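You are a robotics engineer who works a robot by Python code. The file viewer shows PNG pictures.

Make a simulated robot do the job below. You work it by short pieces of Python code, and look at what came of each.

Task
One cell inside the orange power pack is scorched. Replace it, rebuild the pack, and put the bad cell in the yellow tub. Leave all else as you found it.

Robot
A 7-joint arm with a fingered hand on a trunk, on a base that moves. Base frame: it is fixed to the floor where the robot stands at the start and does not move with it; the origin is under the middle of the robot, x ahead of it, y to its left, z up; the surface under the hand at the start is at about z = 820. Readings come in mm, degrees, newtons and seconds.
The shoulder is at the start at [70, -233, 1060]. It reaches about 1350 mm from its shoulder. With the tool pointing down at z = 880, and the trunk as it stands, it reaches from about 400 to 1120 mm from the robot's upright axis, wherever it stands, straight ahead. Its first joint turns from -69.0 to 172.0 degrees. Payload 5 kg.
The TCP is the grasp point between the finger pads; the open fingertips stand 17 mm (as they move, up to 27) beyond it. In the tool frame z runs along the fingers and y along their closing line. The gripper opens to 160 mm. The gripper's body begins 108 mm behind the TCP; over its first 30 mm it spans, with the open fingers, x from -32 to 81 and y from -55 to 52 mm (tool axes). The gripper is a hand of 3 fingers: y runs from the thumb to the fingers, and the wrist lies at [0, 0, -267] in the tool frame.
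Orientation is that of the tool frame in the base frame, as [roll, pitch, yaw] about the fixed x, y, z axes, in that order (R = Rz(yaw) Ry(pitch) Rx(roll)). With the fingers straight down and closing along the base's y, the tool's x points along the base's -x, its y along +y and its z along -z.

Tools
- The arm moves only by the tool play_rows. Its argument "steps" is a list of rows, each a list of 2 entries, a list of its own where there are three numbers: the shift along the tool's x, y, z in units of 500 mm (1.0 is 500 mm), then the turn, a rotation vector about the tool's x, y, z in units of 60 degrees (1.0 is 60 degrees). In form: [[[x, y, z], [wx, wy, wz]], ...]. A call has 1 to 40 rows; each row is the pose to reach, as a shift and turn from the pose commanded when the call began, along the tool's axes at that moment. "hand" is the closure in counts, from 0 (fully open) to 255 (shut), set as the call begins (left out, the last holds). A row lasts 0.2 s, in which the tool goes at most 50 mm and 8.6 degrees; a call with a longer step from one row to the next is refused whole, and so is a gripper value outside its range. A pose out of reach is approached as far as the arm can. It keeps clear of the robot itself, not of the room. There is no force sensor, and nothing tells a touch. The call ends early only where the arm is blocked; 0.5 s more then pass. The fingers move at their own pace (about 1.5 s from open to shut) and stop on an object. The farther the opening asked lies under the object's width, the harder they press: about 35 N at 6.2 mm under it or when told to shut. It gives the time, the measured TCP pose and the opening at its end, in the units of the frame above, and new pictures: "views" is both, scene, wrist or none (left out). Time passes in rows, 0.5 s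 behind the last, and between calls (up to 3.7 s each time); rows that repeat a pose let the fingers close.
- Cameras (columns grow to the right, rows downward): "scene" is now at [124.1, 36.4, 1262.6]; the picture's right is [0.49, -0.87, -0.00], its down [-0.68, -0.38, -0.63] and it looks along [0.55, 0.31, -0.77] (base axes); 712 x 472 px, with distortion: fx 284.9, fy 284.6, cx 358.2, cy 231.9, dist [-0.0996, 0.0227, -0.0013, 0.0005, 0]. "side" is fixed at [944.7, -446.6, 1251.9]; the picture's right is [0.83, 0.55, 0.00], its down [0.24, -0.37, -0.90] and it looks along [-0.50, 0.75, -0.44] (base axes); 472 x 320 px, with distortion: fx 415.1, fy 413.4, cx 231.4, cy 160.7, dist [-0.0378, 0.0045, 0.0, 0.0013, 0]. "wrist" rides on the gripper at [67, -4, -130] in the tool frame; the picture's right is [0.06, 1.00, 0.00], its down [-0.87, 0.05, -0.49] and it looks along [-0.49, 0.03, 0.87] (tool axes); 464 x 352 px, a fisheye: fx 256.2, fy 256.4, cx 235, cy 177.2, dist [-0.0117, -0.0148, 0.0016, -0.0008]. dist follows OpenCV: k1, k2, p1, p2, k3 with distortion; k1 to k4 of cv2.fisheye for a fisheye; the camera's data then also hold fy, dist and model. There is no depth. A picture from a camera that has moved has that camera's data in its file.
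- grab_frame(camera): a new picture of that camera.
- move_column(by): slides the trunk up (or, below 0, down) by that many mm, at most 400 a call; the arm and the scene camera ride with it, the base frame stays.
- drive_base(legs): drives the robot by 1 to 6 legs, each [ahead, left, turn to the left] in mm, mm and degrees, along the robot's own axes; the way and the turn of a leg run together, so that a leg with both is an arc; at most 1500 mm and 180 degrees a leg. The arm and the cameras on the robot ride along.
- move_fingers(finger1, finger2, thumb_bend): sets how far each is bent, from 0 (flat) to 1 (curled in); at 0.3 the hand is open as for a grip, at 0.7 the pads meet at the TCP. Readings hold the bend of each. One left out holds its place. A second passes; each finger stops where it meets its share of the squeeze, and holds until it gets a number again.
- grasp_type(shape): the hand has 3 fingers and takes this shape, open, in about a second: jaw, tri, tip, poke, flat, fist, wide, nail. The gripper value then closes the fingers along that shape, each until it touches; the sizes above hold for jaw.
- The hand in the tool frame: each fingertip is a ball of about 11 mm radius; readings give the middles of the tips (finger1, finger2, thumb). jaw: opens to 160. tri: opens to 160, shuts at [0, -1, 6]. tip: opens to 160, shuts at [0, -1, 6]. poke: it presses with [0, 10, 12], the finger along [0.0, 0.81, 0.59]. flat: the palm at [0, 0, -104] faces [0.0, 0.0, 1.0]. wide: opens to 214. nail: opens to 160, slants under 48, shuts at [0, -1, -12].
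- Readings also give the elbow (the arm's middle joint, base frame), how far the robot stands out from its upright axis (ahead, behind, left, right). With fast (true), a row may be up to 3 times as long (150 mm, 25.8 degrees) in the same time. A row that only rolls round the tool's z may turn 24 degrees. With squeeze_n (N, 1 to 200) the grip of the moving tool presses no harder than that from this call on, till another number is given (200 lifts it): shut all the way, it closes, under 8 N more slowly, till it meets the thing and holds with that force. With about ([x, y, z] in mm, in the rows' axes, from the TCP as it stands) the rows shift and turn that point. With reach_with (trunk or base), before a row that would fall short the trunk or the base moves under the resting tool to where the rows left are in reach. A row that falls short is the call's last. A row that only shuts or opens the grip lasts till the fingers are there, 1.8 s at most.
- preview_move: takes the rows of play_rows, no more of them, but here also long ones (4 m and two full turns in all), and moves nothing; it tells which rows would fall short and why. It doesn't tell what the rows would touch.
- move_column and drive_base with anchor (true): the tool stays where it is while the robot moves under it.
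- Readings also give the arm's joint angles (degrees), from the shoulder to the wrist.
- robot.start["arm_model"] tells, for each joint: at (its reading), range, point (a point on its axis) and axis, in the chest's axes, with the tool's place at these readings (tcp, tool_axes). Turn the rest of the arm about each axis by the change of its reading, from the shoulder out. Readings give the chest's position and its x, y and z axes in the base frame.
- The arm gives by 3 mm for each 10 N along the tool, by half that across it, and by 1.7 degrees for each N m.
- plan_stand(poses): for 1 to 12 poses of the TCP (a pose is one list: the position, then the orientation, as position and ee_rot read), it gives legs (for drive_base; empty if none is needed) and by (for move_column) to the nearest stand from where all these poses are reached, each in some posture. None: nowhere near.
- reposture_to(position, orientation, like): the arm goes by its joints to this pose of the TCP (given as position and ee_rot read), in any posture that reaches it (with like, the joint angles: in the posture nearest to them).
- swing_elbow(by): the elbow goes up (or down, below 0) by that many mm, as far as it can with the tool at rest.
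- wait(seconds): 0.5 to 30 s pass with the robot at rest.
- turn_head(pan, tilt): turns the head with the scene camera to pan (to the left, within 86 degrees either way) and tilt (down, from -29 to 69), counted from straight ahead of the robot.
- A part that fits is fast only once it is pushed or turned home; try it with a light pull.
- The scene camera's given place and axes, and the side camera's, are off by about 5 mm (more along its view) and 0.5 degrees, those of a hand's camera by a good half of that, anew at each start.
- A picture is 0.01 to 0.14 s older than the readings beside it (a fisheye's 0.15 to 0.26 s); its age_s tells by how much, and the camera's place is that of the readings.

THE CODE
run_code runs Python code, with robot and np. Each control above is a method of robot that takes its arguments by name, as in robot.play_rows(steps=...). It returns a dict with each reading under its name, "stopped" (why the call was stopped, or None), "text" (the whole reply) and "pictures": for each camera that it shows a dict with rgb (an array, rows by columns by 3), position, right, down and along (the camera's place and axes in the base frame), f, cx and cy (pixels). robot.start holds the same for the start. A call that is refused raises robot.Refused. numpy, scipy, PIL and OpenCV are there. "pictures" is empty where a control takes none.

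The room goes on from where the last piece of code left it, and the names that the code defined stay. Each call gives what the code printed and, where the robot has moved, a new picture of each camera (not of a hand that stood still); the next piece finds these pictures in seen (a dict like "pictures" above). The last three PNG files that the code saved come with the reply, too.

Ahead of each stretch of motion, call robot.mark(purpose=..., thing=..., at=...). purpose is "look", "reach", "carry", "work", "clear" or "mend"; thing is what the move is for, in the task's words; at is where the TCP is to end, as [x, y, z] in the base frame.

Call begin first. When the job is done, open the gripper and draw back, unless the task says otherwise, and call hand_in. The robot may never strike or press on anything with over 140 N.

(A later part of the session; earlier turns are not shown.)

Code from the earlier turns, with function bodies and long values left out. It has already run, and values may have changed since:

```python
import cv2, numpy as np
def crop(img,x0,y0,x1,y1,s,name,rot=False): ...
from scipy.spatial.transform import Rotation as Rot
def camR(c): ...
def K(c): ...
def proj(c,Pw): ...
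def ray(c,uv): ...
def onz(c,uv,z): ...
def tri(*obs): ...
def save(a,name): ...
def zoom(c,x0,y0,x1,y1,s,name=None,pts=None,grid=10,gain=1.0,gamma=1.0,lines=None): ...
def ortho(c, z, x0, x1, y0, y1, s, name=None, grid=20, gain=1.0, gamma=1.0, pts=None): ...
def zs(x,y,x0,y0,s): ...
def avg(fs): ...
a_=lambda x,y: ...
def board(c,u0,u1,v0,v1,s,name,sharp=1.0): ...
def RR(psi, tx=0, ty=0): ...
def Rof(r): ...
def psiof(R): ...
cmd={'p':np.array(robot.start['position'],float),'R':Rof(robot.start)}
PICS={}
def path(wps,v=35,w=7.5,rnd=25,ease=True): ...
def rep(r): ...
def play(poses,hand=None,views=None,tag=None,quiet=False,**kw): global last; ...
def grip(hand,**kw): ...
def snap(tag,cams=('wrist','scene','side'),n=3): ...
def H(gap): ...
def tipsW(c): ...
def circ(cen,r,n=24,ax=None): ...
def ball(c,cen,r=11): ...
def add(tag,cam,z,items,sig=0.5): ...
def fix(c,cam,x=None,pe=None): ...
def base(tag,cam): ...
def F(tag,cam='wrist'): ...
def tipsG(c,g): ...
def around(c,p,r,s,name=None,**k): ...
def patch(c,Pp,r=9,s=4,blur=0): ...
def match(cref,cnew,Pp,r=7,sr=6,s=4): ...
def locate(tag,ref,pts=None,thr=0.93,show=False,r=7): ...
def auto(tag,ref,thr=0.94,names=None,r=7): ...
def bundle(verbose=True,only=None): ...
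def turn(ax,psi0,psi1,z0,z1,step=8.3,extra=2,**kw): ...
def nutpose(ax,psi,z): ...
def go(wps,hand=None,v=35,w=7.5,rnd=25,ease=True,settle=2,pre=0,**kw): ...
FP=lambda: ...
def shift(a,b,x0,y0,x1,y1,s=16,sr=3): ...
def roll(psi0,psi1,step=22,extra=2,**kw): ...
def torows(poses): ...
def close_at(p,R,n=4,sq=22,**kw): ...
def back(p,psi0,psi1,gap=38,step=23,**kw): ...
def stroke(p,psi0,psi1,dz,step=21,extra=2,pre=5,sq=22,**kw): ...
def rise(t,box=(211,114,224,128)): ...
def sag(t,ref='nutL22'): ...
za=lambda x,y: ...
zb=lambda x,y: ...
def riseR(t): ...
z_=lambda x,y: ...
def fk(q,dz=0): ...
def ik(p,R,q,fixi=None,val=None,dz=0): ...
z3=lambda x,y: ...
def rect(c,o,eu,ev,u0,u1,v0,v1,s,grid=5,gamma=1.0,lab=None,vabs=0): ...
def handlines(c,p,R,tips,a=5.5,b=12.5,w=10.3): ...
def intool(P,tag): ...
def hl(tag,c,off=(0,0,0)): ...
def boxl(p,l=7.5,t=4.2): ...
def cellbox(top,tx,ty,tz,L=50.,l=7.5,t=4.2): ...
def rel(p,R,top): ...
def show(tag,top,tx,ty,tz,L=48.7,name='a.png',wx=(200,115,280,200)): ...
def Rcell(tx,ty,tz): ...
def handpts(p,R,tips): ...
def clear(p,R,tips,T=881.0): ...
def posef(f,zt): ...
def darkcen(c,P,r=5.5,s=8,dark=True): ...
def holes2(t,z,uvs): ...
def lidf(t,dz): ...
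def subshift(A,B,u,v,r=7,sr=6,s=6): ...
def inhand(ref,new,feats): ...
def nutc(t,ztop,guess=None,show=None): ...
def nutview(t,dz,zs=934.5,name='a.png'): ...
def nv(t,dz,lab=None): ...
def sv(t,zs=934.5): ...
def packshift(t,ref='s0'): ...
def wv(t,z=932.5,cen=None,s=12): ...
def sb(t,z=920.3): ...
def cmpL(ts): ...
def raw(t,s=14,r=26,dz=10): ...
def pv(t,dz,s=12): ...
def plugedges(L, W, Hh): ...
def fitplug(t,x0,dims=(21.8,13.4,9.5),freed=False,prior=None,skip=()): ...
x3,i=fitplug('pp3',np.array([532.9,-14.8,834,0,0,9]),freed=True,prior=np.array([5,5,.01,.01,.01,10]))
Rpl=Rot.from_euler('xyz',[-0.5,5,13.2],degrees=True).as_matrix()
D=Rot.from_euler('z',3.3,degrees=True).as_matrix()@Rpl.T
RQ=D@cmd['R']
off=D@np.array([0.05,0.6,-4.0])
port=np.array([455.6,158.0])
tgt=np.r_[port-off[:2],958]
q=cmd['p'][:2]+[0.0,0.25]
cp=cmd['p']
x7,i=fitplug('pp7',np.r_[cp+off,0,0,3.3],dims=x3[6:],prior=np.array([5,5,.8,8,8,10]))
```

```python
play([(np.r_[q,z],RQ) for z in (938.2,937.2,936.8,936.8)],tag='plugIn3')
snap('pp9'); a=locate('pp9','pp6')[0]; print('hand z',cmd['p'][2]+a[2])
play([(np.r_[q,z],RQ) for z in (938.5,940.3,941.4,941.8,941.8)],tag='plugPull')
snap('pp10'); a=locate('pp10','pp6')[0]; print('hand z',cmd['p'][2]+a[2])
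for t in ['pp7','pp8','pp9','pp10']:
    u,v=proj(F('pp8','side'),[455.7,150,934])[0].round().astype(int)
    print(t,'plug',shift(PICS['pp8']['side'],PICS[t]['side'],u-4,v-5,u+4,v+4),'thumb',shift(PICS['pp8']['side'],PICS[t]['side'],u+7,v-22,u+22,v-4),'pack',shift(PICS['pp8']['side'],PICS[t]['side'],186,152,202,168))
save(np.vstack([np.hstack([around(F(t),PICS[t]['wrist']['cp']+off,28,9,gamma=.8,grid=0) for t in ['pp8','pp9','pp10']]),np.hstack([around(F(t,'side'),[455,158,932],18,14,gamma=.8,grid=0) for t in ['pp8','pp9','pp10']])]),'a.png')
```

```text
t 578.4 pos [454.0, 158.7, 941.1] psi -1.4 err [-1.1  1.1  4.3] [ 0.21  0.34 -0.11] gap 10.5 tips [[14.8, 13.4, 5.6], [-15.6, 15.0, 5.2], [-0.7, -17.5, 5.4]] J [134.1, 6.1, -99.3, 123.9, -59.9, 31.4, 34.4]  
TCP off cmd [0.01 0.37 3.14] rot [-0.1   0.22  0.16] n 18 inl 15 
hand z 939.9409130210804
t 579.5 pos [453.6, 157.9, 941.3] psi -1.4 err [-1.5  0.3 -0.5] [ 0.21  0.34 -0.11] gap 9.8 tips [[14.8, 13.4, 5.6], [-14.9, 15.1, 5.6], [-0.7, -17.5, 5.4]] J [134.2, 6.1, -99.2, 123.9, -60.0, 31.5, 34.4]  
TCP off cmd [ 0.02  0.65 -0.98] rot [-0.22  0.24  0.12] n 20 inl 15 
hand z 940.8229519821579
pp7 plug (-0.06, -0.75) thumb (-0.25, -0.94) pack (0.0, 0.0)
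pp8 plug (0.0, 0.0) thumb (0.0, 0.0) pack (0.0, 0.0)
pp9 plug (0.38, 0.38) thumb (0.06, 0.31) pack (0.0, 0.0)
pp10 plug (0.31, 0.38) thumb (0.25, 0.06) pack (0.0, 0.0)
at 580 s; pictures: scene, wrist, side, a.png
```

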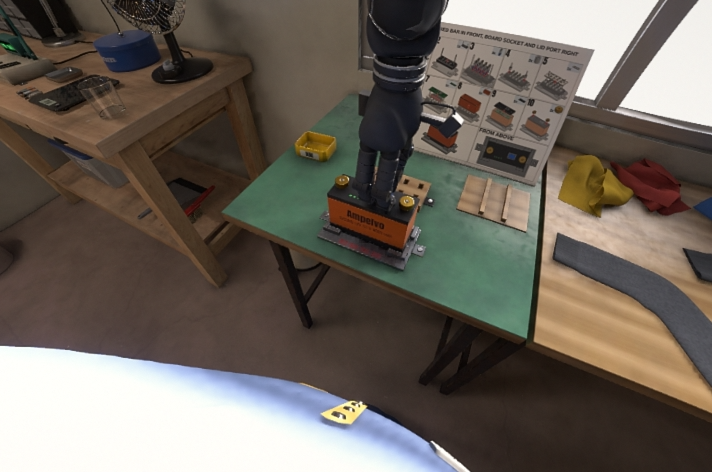

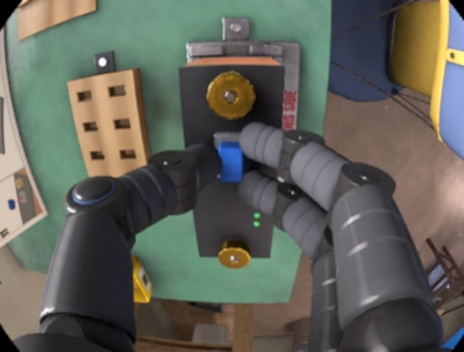

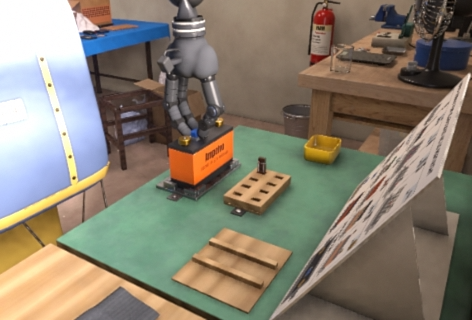

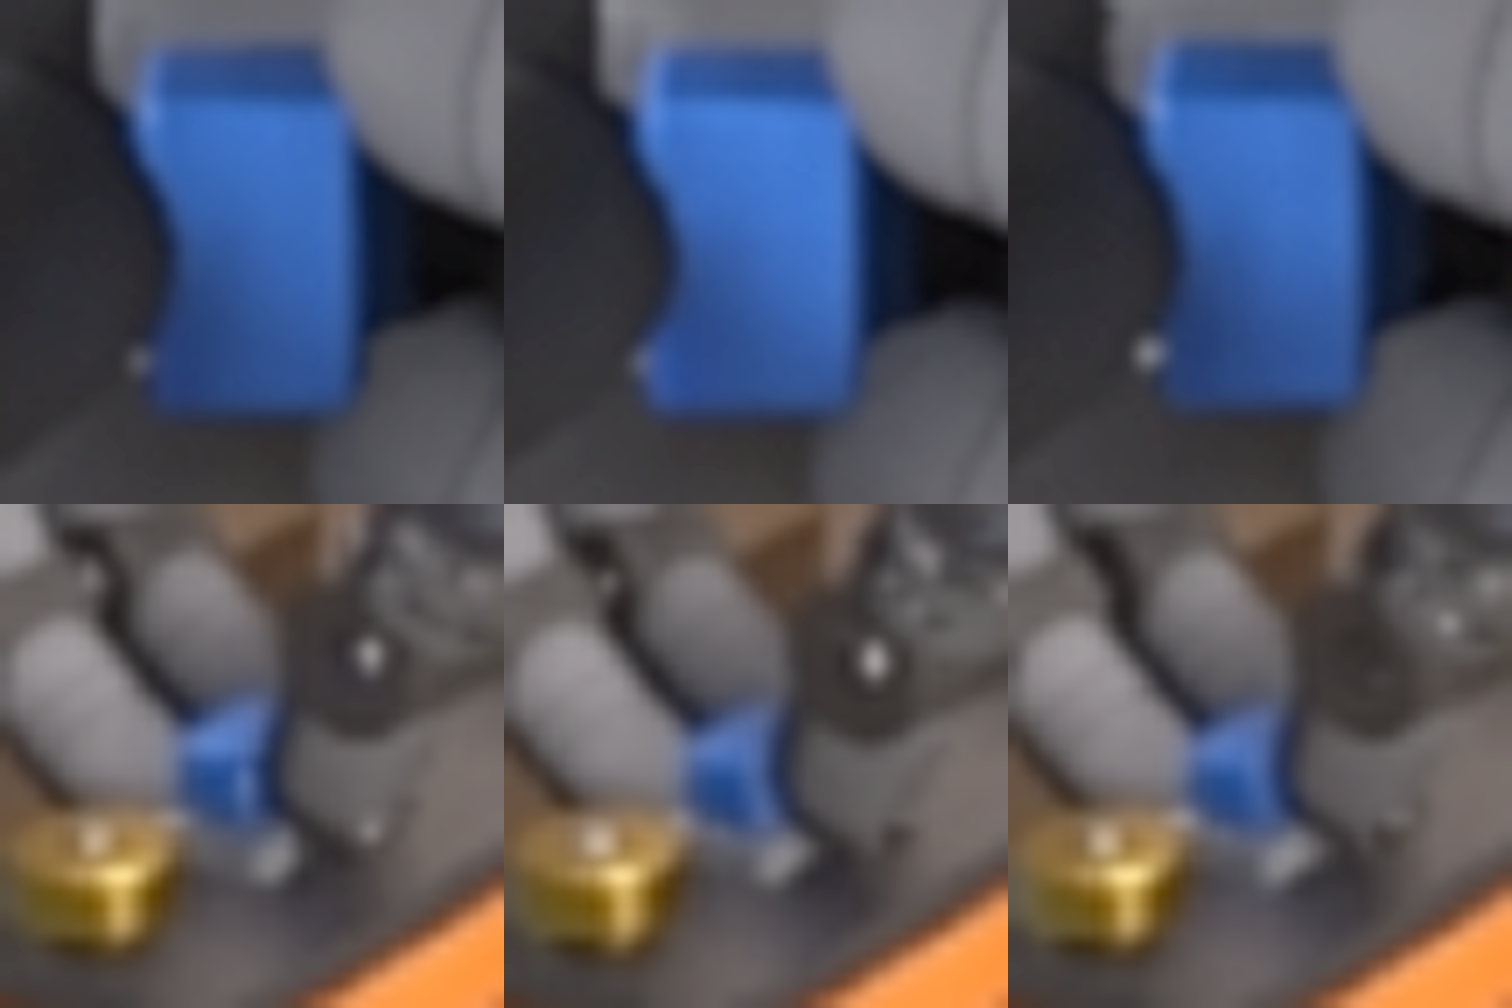

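```python
robot.mark(purpose="clear",thing="blue plug",at=[455,158,965])
play([(np.r_[q,z],RQ) for z in (940.8,940.8,941,944,950,957,962,965,965,965)],hand=H(45),tag='relPlug')
snap('pp11')
locate('pp11','plug2',show=True)
A=PICS['plug2']['side']; B=PICS['pp11']['side']
u,v=proj(F('pp11','side'),[455,157,934])[0].round().astype(int)
print('plug',shift(A,B,u-7,v-6,u+7,v+4),'pack',shift(A,B,186,152,202,168),'nutR',shift(A,B,179,135,190,146))
print('vs overplug',shift(PICS['overplug']['side'],B,u-7,v-6,u+7,v+4),'pack',shift(PICS['overplug']['side'],B,186,152,202,168),'nutR',shift(PICS['overplug']['side'],B,179,135,190,146),'nutL',shift(PICS['overplug']['side'],B,211,116,224,127))
save(np.vstack([np.hstack([around(F(t,'side'),[455,158,930],18,16,gamma=.8,grid=0) for t in ['overplug','pp11']]),np.hstack([ortho(F(t),937,436,472,138,174,16,grid=5,gamma=.8) for t in ['plug2','pp11']])]),'a.png')
```

```text
t 581.6 pos [453.9, 156.7, 965.3] psi -1.4 err [-1.2 -0.9  0.3] [ 0.1   0.14 -0.11] gap 44.5 tips [[15.5, 33.1, 6.3], [-14.6, 32.6, 6.3], [0.1, -35.6, 5.2]] J [135.6, 6.8, -98.0, 123.0, -61.0, 33.8, 33.6]  
TCP off cmd [-1.69 -1.64 -0.26] rot [ 0.21 -0.12  0.09] n 16 inl 15 {'boltR': 0.7, 'hB1': 0.1, 'hB3': 0.1, 'hF1': 0.2, 'hF2': 0.1, 'led4': 0.2, 'lidBL': 0.1, 'lidFL': 0.5, 'nutL': 0.6, 'plug': 0.2, 'rackBR': 0.3, 'rboltR': 0.1, 'restBL': 0.6, 'baseBRb': 0.1, 'rackFR': 0.3, 'rackFRb': 0.1}
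plug (0.44, 0.06) pack (0.38, 0.0) nutR (0.25, -0.06)
vs overplug (0.38, 0.19) pack (0.38, 0.0) nutR (0.25, -0.06) nutL (0.62, 0.38)
at 582 s; pictures: scene, wrist, side, a.png
```

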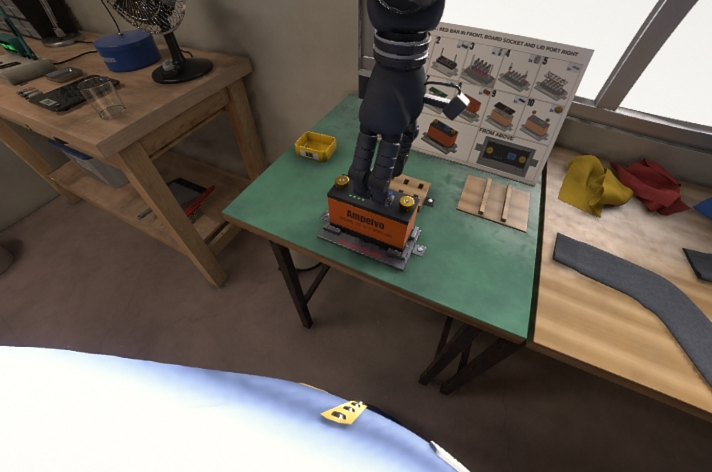

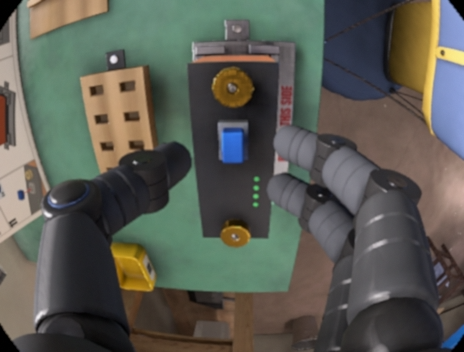

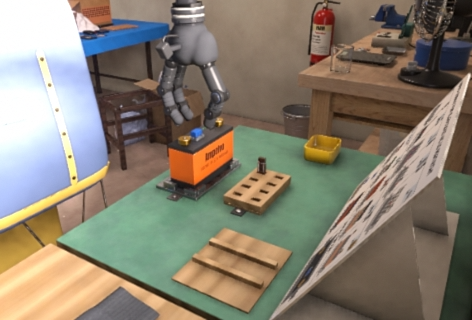

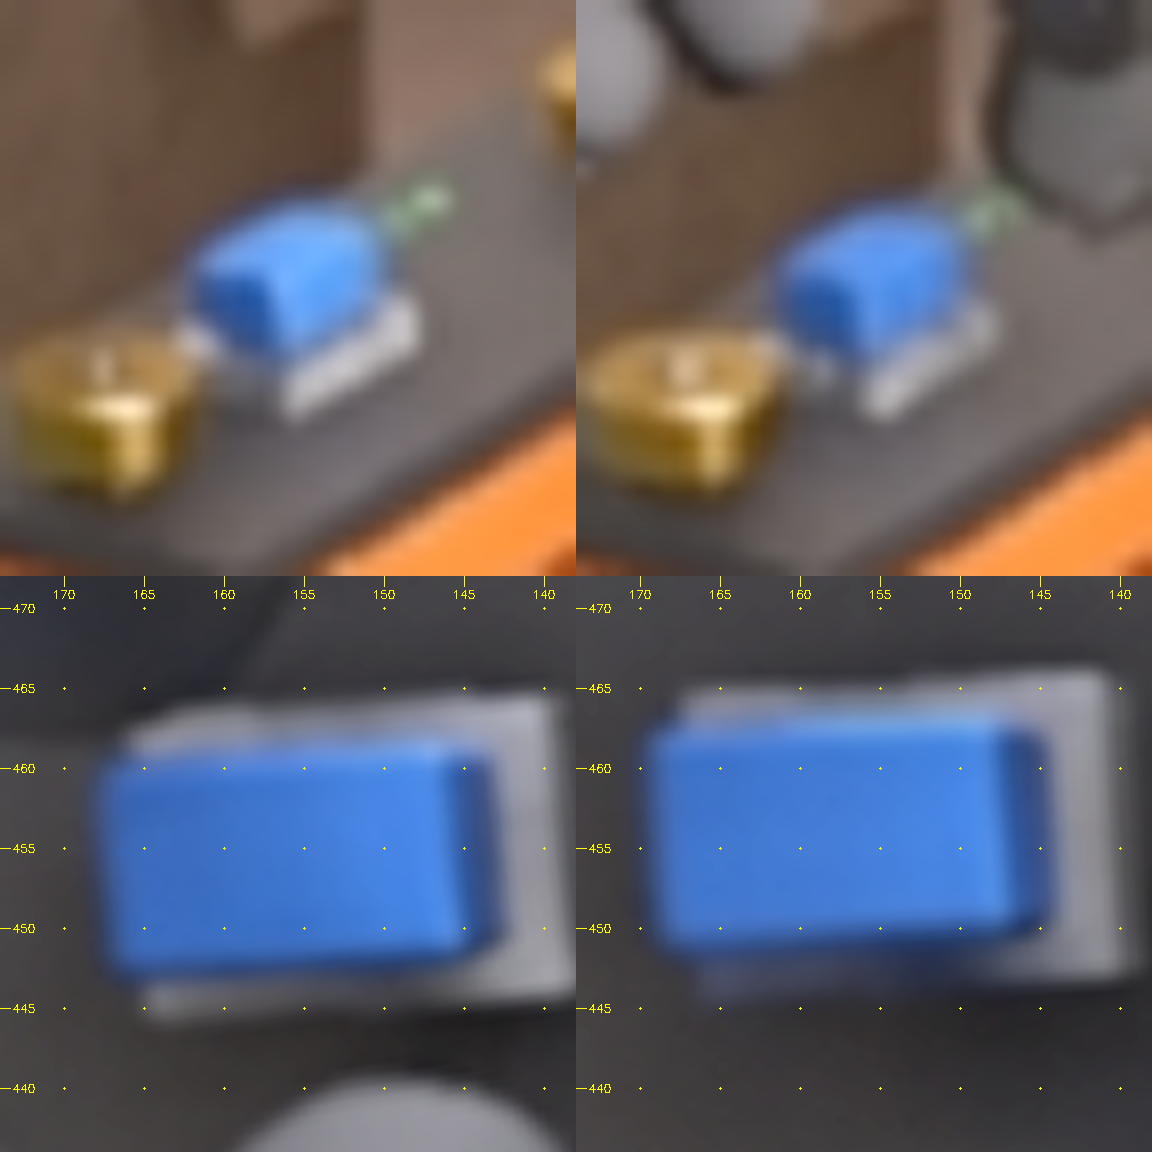

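```python
ts=[t for t in ['bk10','bk14','bk2','bk5','rn1','rh1','pp11','bk1','nutL29','rn2'] if t in PICS]
ims=[]
for t in ['bk14','bk10','rn1','rh1']:
    ims.append(np.vstack([ortho(F(t),z,570,700,370,510,2.9,grid=20,gamma=.8) for z in (822,845,855)]))
save(np.hstack(ims),'a.png')
save(np.hstack([around(F('pp11','side'),[630,440,840],28,10,gamma=.8),around(F('s0','scene'),[630,440,840],28,10,gamma=.8),around(F('pp11','side'),[564.7,235,858],20,14,gamma=.7)]),'b.png')
ims=[ortho(F(t),875,545,585,215,255,9,grid=5,gamma=.7) for t in ['bk1','rr17','bk12','rr14','cell14']]
save(np.hstack(ims),'c.png')
```

```text
at 582 s; pictures: a.png, b.png, c.png
```

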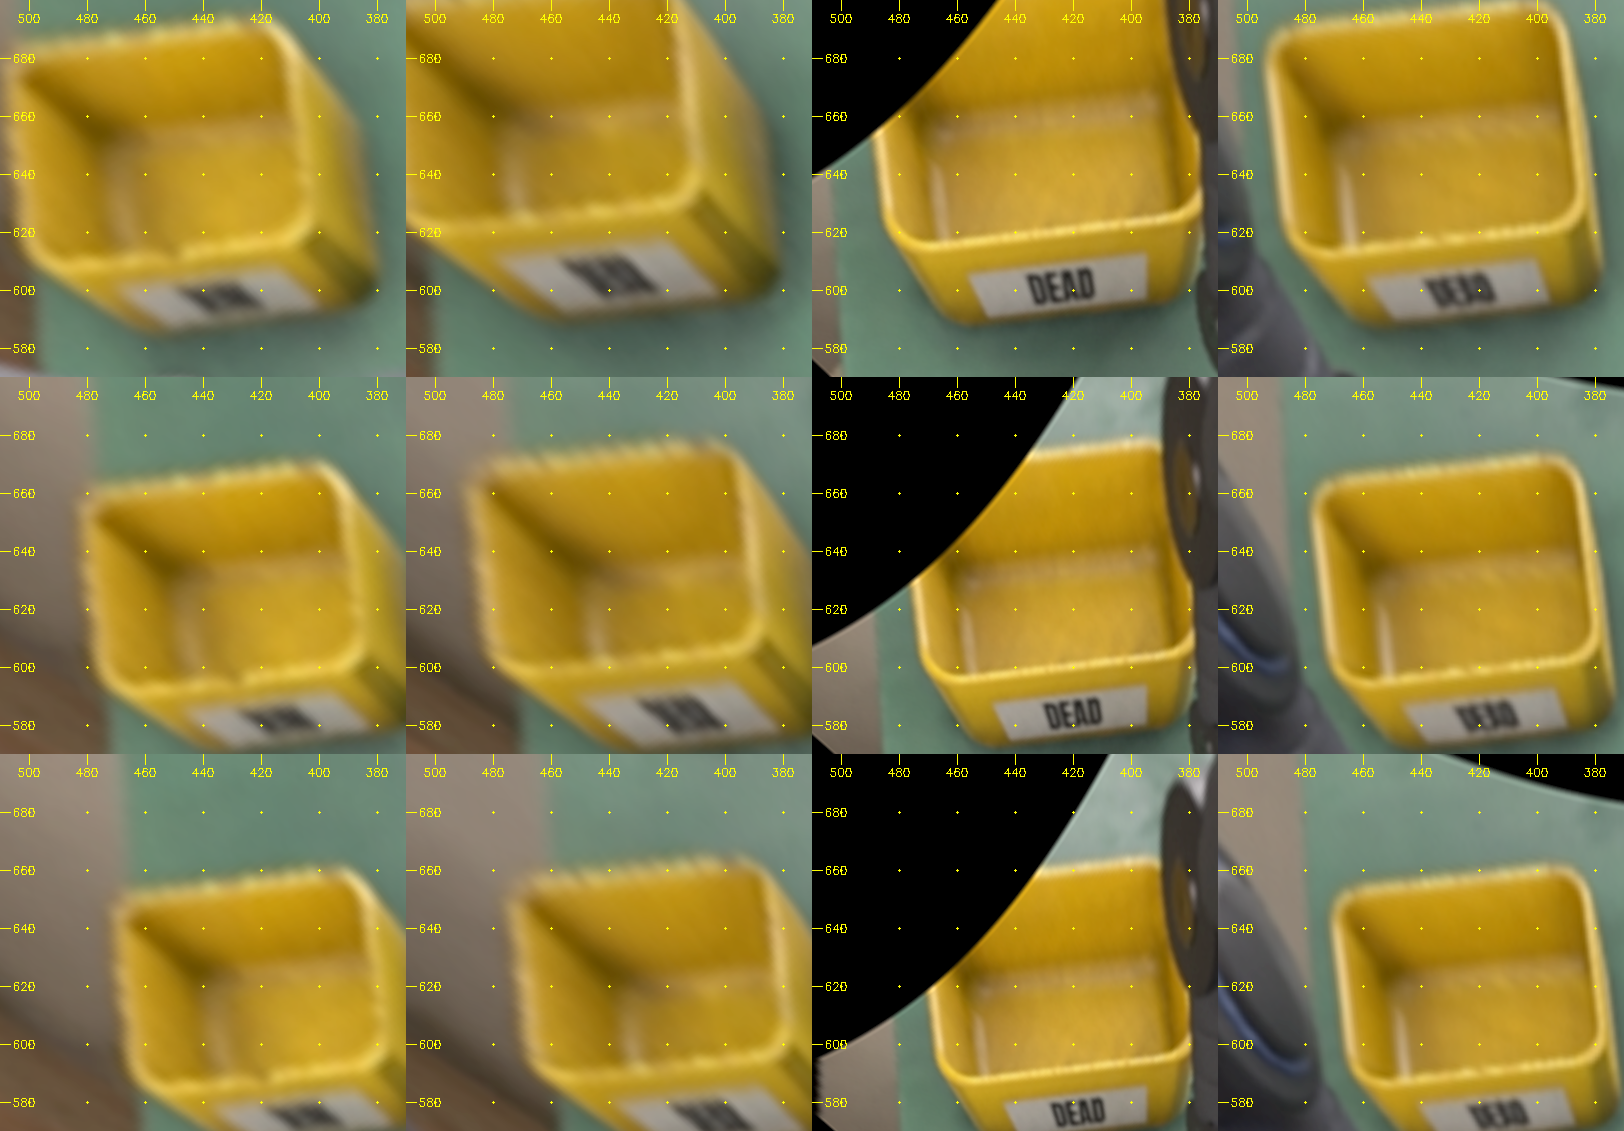

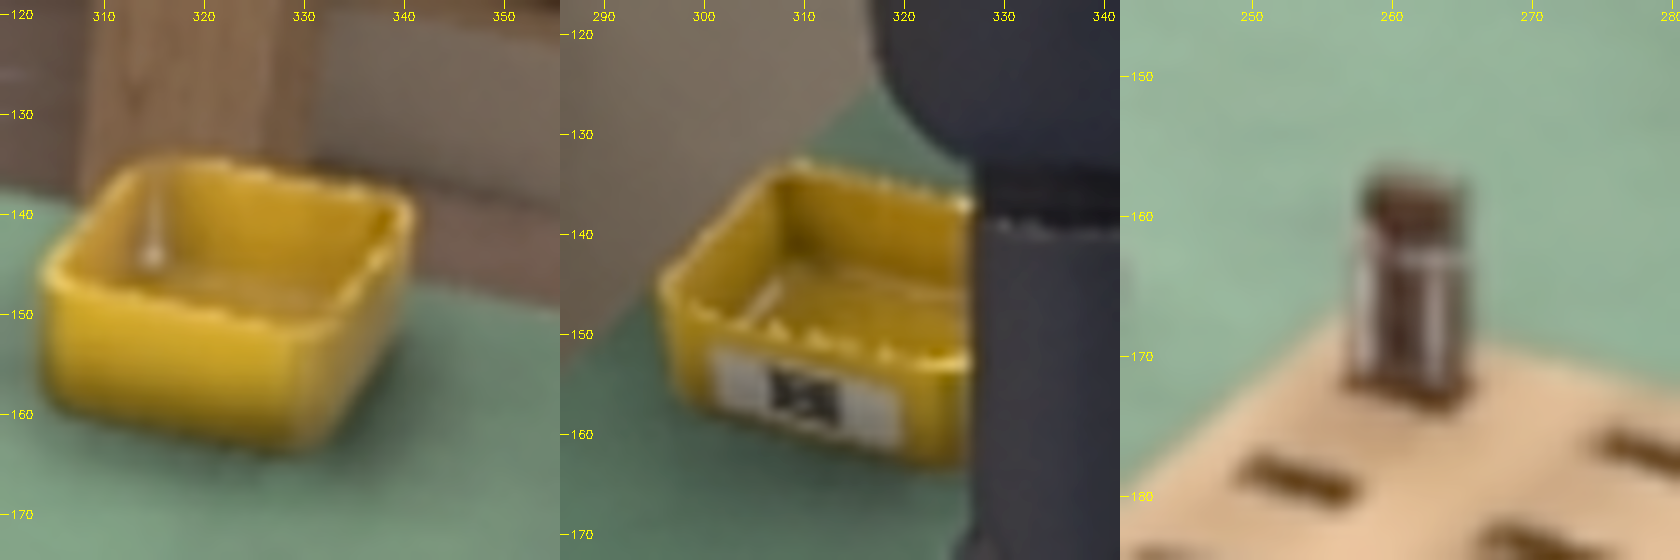

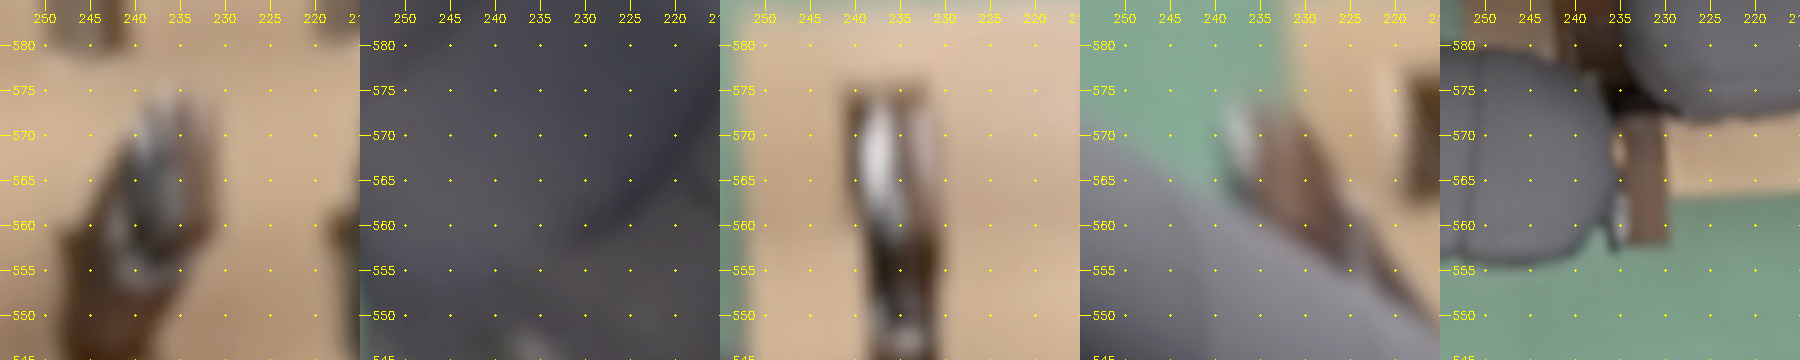

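```python
robot.mark(purpose="reach",thing="scorched cell",at=[565,235.5,862])
RC=RR(-86.7)
wp=[((520,205,968),RR(-50)),((565,235.5,935),RC),((565,235.5,880),RC,14)]
RT=RR(-84,-25); print(RT[:,2])
print(robot.preview_move(steps=torows(path(wp+[((565,235.5,862),RC),((565,235.5,900),RC),((625,425,900),RT),((625,430,858),RT)],v=30,w=8)))['text'])
go(wp,hand=H(30),v=28,w=8,settle=3,tag='overBad')
snap('bc1')
save(np.hstack([ortho(F('bc1'),z,545,585,215,255,12,grid=5,gamma=.7) for z in (866,840)]+[around(F('bc1','side'),[564.7,235,862],20,12,gamma=.7,grid=0)]),'a.png')
```

```text
[-0.04417564  0.42030311 -0.90630779]
every row is in reach
fingertips at the last pose, as now bent (base frame): [[606.0, 460.0, 868.0], [636.0, 463.0, 868.0], [627.0, 400.0, 840.0]]
t 585.5 pos [563.3, 236.6, 881.9] psi -86.7 err [-1.7  1.1  1.9] [ 0.28  0.32 -0.  ] gap 30.8 tips [[14.4, 25.3, 5.5], [-16.0, 25.8, 5.9], [0.1, -27.1, 5.6]] J [122.3, -1.5, -101.8, 105.1, -68.6, 27.8, 105.1]
at 586 s; pictures: scene, wrist, side, a.png
```

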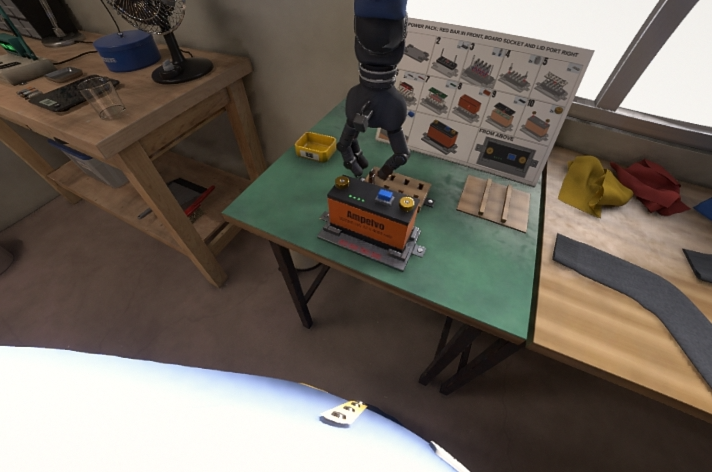

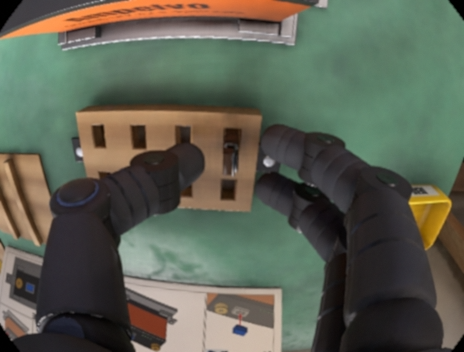

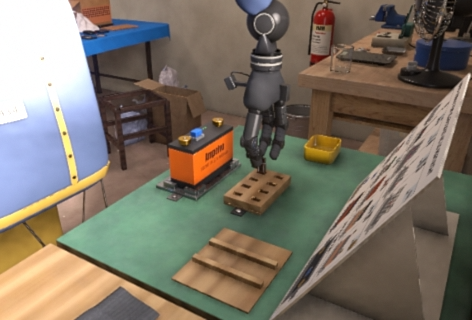

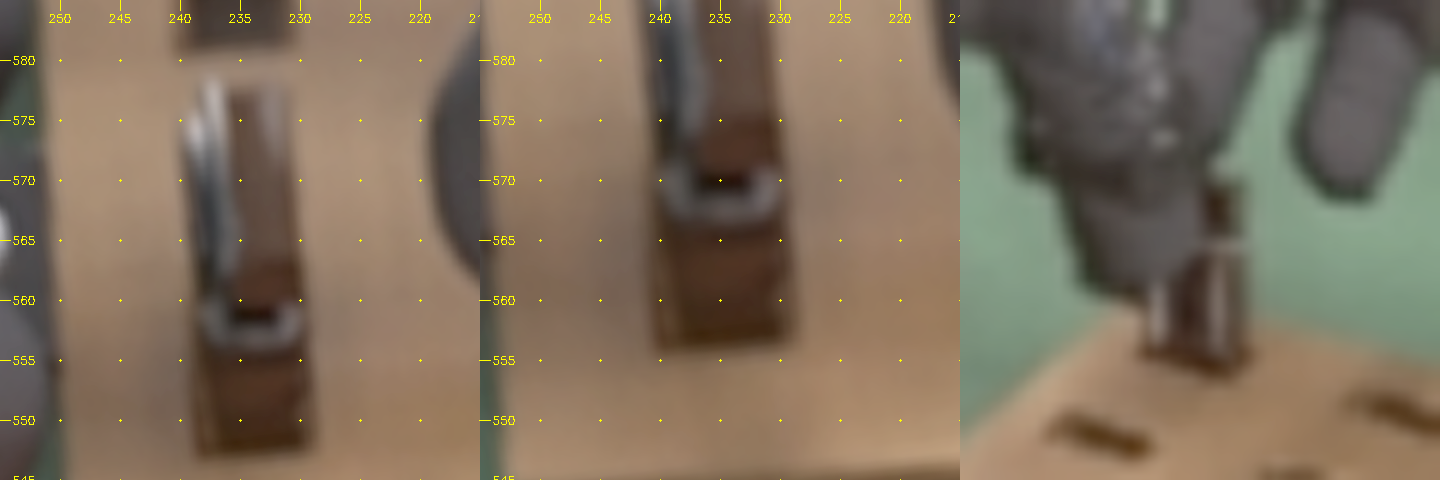

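```python
p=np.array([564.4,234.6,861.5])
go([(p,RC)],v=8,settle=1,tag='downBad')
close_at(p,RC,n=5,sq=9,tag='gripBad')
snap('bc2')
save(np.hstack([ortho(F('bc2'),866,545,585,215,255,12,grid=5,gamma=.7),around(F('bc2','side'),[564.7,235,858],20,12,gamma=.7,grid=0)]),'a.png')
```

```text
t 586.8 pos [563.6, 234.7, 863.1] psi -86.7 err [-0.8  0.1  1.6] [ 0.28  0.32 -0.  ] gap 30.8 tips [[14.4, 25.3, 5.5], [-16.0, 25.8, 5.9], [0.1, -27.1, 5.6]] J [120.9, -1.7, -102.4, 105.7, -68.1, 26.1, 105.6]  
t 589.1 pos [563.6, 234.7, 862.9] psi -86.6 err [-0.8  0.1  1.4] [0.28 0.32 0.1 ] gap 3.6 tips [[14.4, 9.0, 6.6], [-15.4, 10.8, 5.9], [0.3, -12.7, 3.9]] J [120.9, -1.7, -102.4, 105.7, -68.1, 26.1, 105.6]
at 589 s; pictures: scene, wrist, side, a.png
```

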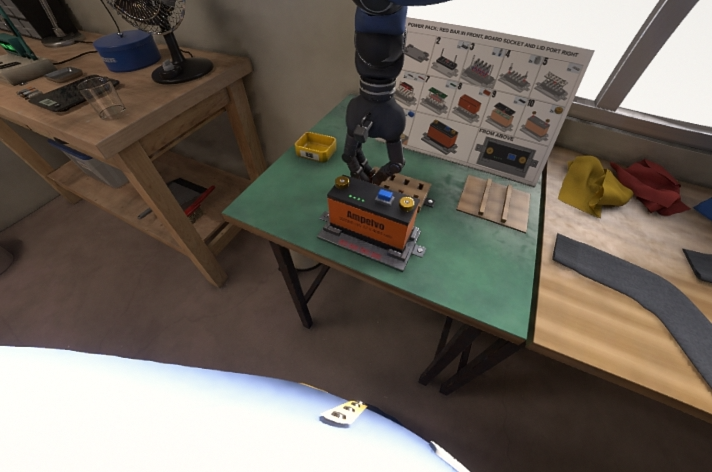

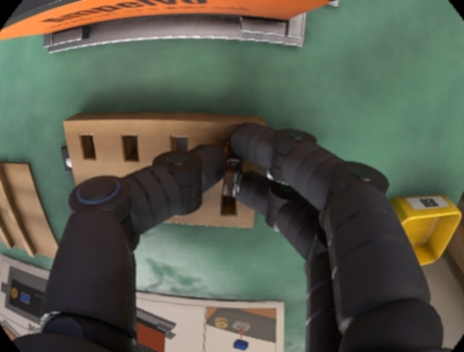

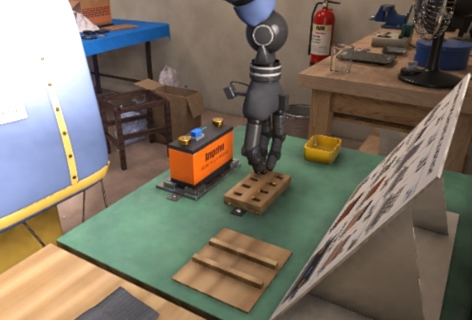

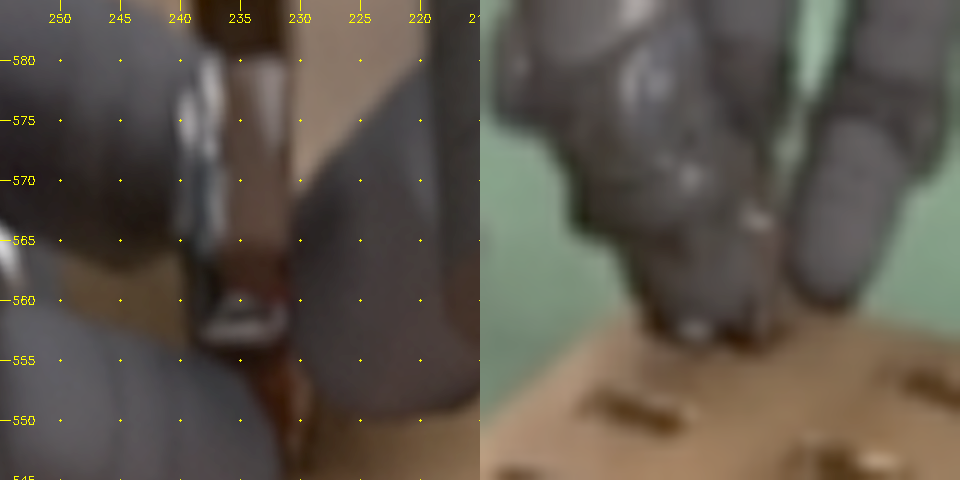

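```python
robot.mark(purpose="carry",thing="scorched cell",at=[624,432,858])
go([(p+[0,0,38],None)],v=8,settle=2,tag='liftBad')
snap('bc3')
save(np.hstack([around(F('bc2'),p+[0,0,-3],36,7,gamma=.7,grid=0),around(F('bc3'),cmd['p']+[0,0,-3],36,7,gamma=.7,grid=0),around(F('bc3','side'),cmd['p']+[0,0,-25],28,9,gamma=.7,grid=0)]),'a.png')
```

```text
t 590.9 pos [562.9, 235.2, 900.7] psi -86.7 err [-1.5  0.6  1.2] [ 0.28  0.32 -0.  ] gap 3.2 tips [[15.3, 8.5, 4.8], [-15.4, 10.8, 5.9], [0.3, -12.7, 3.9]] J [123.6, -1.2, -101.1, 104.9, -69.1, 29.4, 104.8]
at 591 s; pictures: scene, wrist, side, a.png
```

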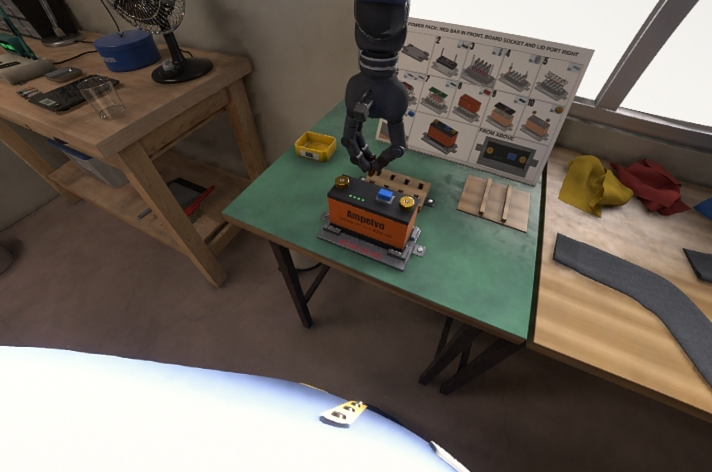

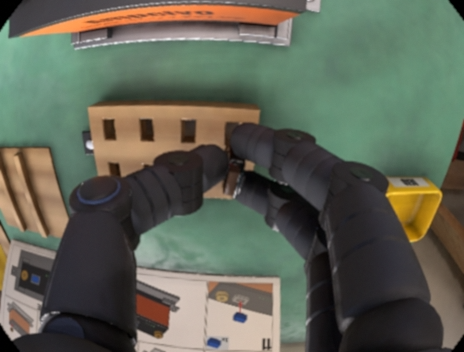

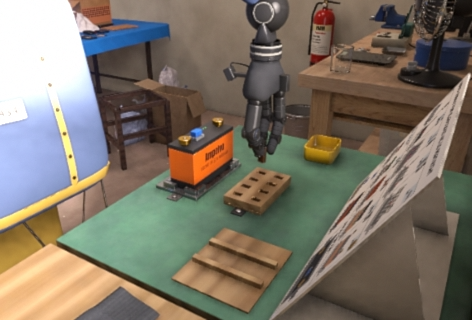

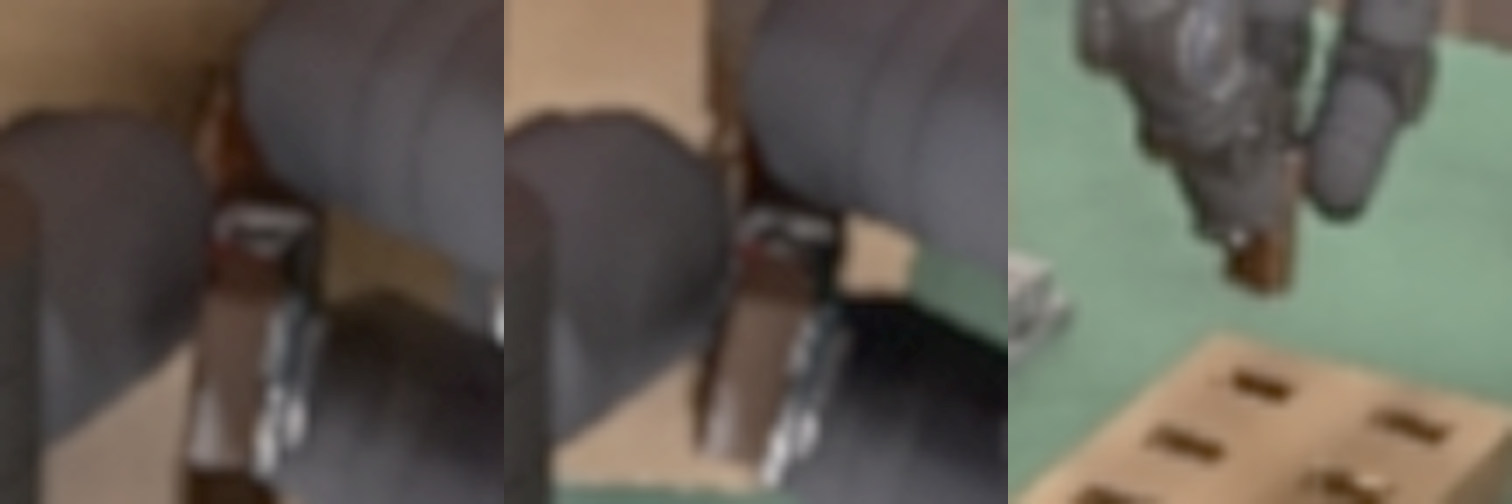

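```python
RT=RR(-84,-25)
go([((590,320,910),RR(-85.5,-10)),((624.3,431,905),RT),((624.3,431,890),RT,8)],v=24,w=5,settle=3,tag='overTub')
snap('bc4')
save(np.hstack([ortho(F('bc4'),854,570,680,370,480,4.6,grid=10,gamma=.8),ortho(F('bc4'),822,570,680,370,480,4.6,grid=10,gamma=.8),around(F('bc4','side'),cmd['p']+[0,0,-30],23,11,gamma=.7,grid=0)]),'a.png')
```

```text
t 594.0 pos [622.7, 430.1, 890.9] psi -84.1 err [-1.6 -0.9  0.9] [ 0.09  0.11 -0.1 ] gap 2.9 tips [[14.7, 8.2, 5.9], [-15.4, 10.8, 5.9], [0.4, -12.1, 4.9]] J [112.7, -5.5, -97.9, 90.0, -53.1, 20.1, 99.8]  
Traceback (most recent call last):
  File "code216", line 4, in <module>
    save(np.hstack([ortho(F('bc4'),854,570,680,370,480,4.6,grid=10,gamma=.8),ortho(F('bc4'),822,570,680,370,480,4.6,grid=10,gamma=.8),around(F('bc4','side'),cmd['p']+[0,0,-30],23,11,gamma=.7,grid=0)]),'a.png')
         ~~~~~~~~~^^^^^^^^^^^^^^^^^^^^^^^^^^^^^^^^^^^^^^^^^^^^^^^^^^^^^^^^^^^^^^^^^^^^^^^^^^^^^^^^^^^^^^^^^^^^^^^^^^^^^^^^^^^^^^^^^^^^^^^^^^^^^^^^^^^^^^^^^^^^^^^^^^^^^^^^^^^^^^^^^^^^^^^^^^^^^^^^^^^^^^
ValueError: all the input array dimensions except for the concatenation axis must match exactly, but along dimension 0, the array at index 0 has size 505 and the array at index 2 has size 506
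at 594 s; pictures: scene, wrist, side
```

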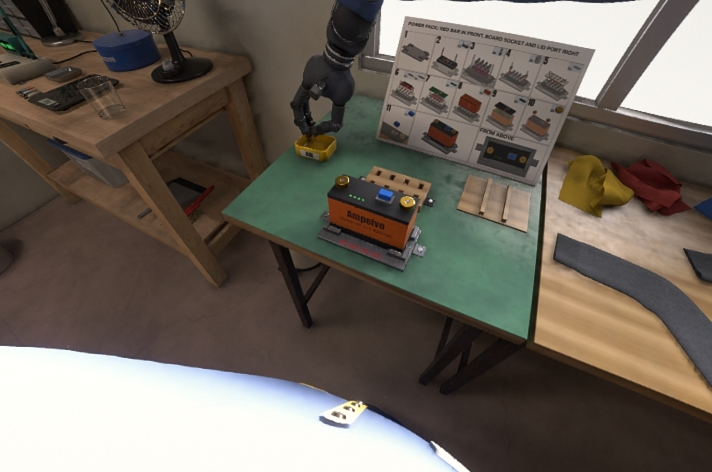

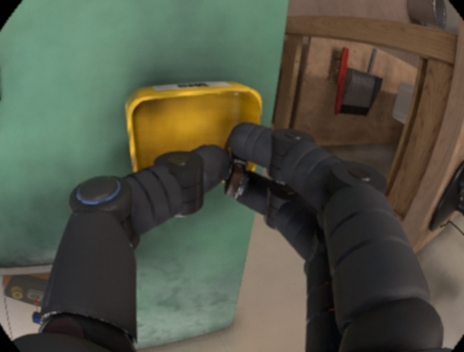

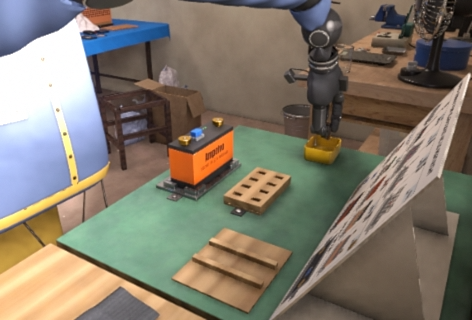

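```python
save(np.hstack([ortho(F('bc4'),854,570,680,370,480,5,grid=10,gamma=.8),around(F('bc4','side'),cmd['p']+[0,0,-30],25,11,gamma=.7,grid=0),around(F('bc4','scene'),cmd['p']+[0,0,-30],25,11,gamma=.7,grid=0)]),'a.png')
save(np.hstack([around(F(t),PICS[t]['wrist']['cp']+3*PICS[t]['wrist']['cR'][:,2],36,7,gamma=.7,grid=0) for t in ['bc3','bc4']]),'b.png')
```

```text
at 594 s; pictures: a.png, b.png
```

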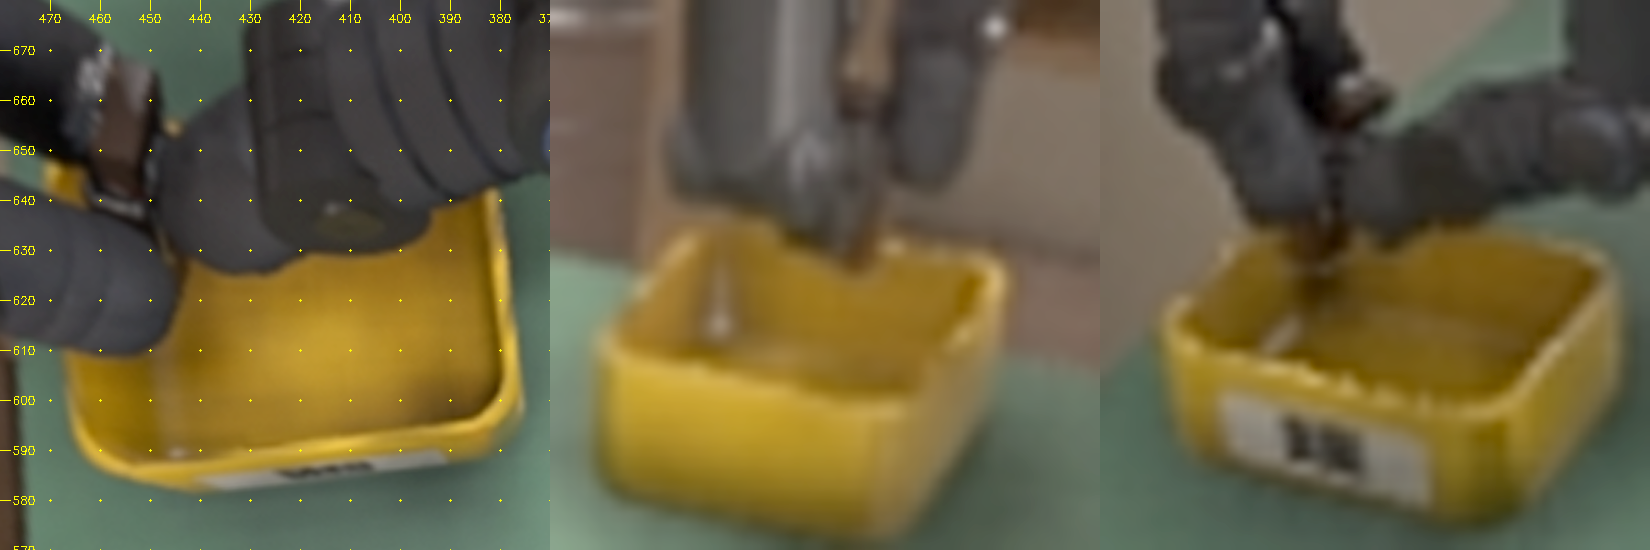

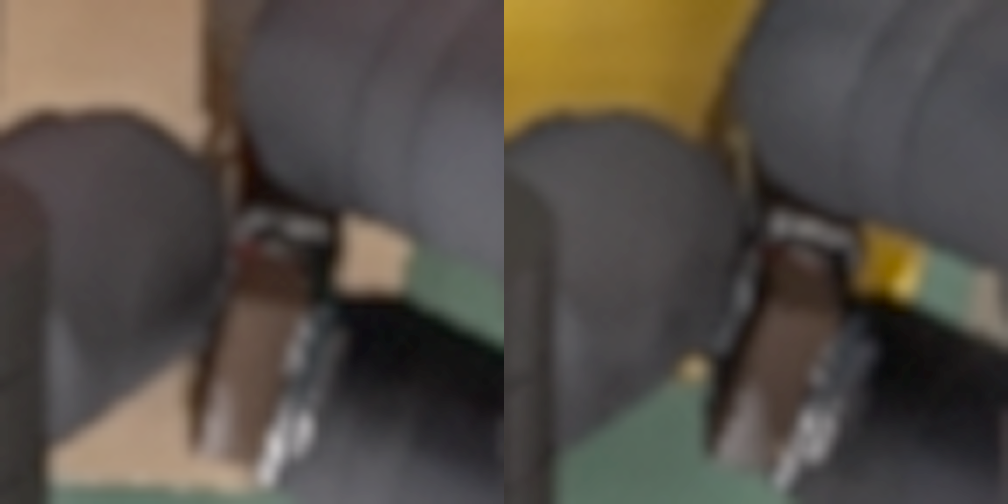

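```python
p=np.array([624.3,437,857.5])
go([((624.3,436,872),None),(p,None,5)],v=9,settle=2,tag='inTub')
snap('bc5')
save(np.hstack([around(F('bc5'),cmd['p'],110,2.5,gamma=.7,grid=0),around(F('bc5','side'),[625,424,850],25,11,gamma=.7,grid=0),around(F('bc5','scene'),[625,424,850],25,11,gamma=.7,grid=0)]),'a.png')
print(shift(PICS['bc4']['side'],PICS['bc5']['side'],300,152,335,166))
```

```text
t 596.3 pos [623.7, 436.1, 859.7] psi -84.2 err [-0.6 -0.9  2.2] [ 0.01 -0.1  -0.2 ] gap 2.7 tips [[14.7, 8.2, 5.9], [-15.4, 10.8, 5.9], [0.4, -12.1, 4.9]] J [110.7, -6.3, -99.3, 89.9, -51.9, 18.1, 99.4]  
(0.12, 0.06)
at 596 s; pictures: scene, wrist, side, a.png
```

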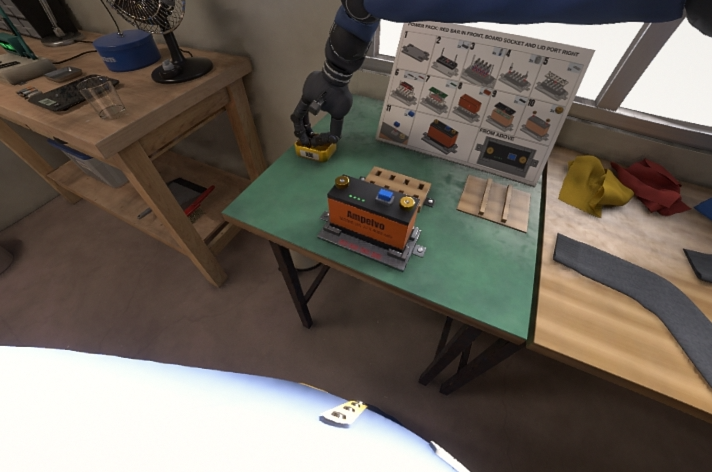

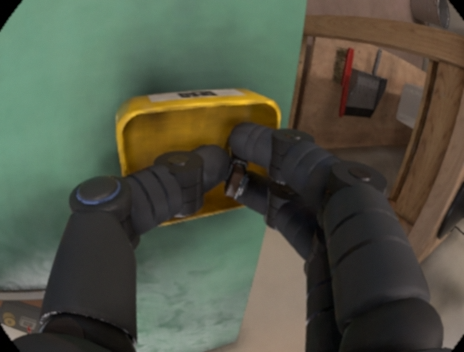

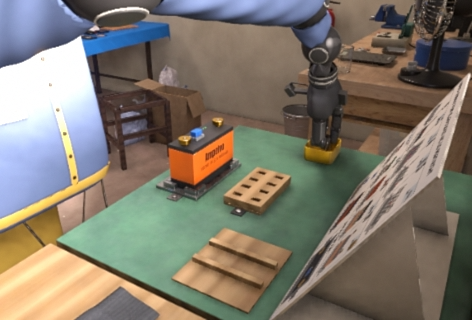

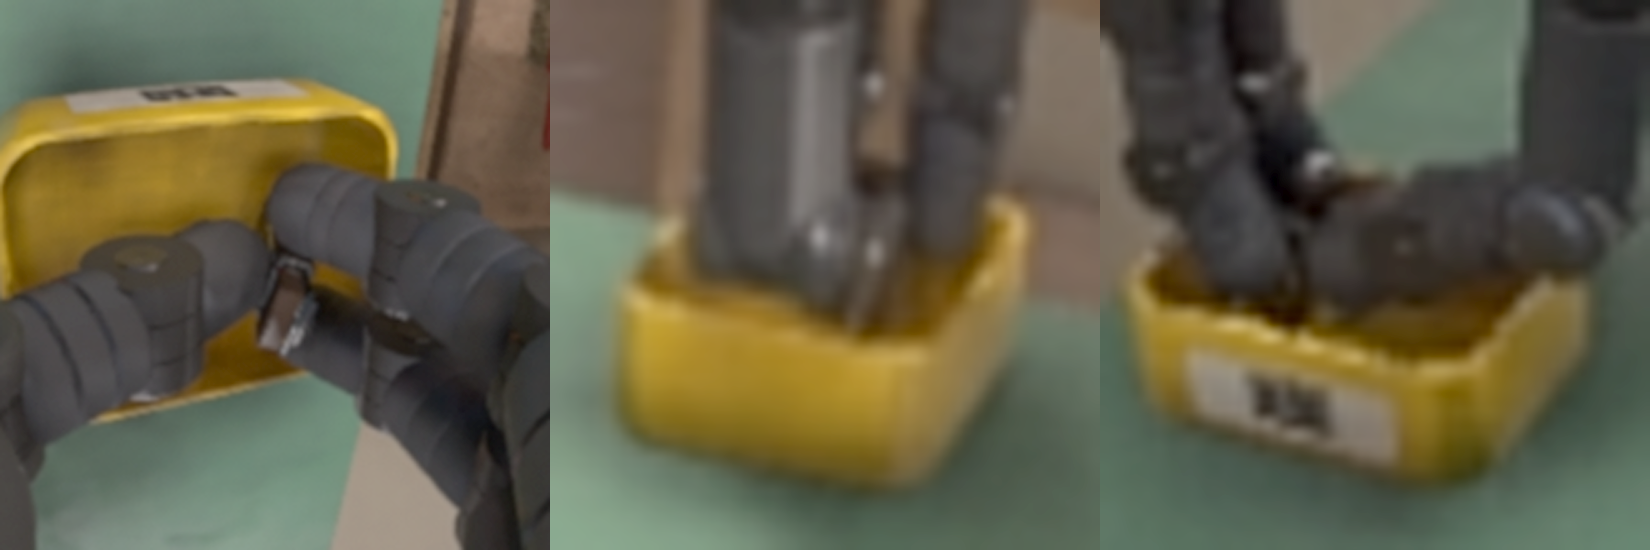

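```python
robot.mark(purpose="clear",thing="scorched cell",at=[622,412,915])
rows=[(0,0,0),(0,-1,0),(0,-3,1),(0,-6,3),(0,-10,6),(0,-14,10),(0,-18,16),(-1,-22,25),(-2,-25,38),(-2,-25,50),(-2,-25,57),(-2,-25,57),(-2,-25,57)]
play([(p+np.array(d,float),RT) for d in rows],hand=H(19),tag='relBad')
snap('bc6')
save(np.hstack([ortho(F('bc6'),826,570,680,370,480,5,grid=10,gamma=.7),around(F('bc6','side'),[625,424,850],25,11,gamma=.7,grid=0),around(F('bc6','scene'),[625,424,850],25,11,gamma=.7,grid=0)]),'a.png')
print(shift(PICS['bc4']['side'],PICS['bc6']['side'],300,152,335,166))
```

```text
t 600.1 pos [621.8, 410.3, 916.5] psi -84.2 err [-0.5 -1.7  2. ] [ 0.11 -0.09 -0.2 ] gap 20.2 tips [[15.3, 20.0, 6.3], [-15.4, 19.7, 5.8], [-0.5, -21.6, 4.2]] J [114.0, -3.3, -96.5, 92.0, -54.2, 21.2, 100.1]  
(-0.25, 0.62)
at 600 s; pictures: scene, wrist, side, a.png
```

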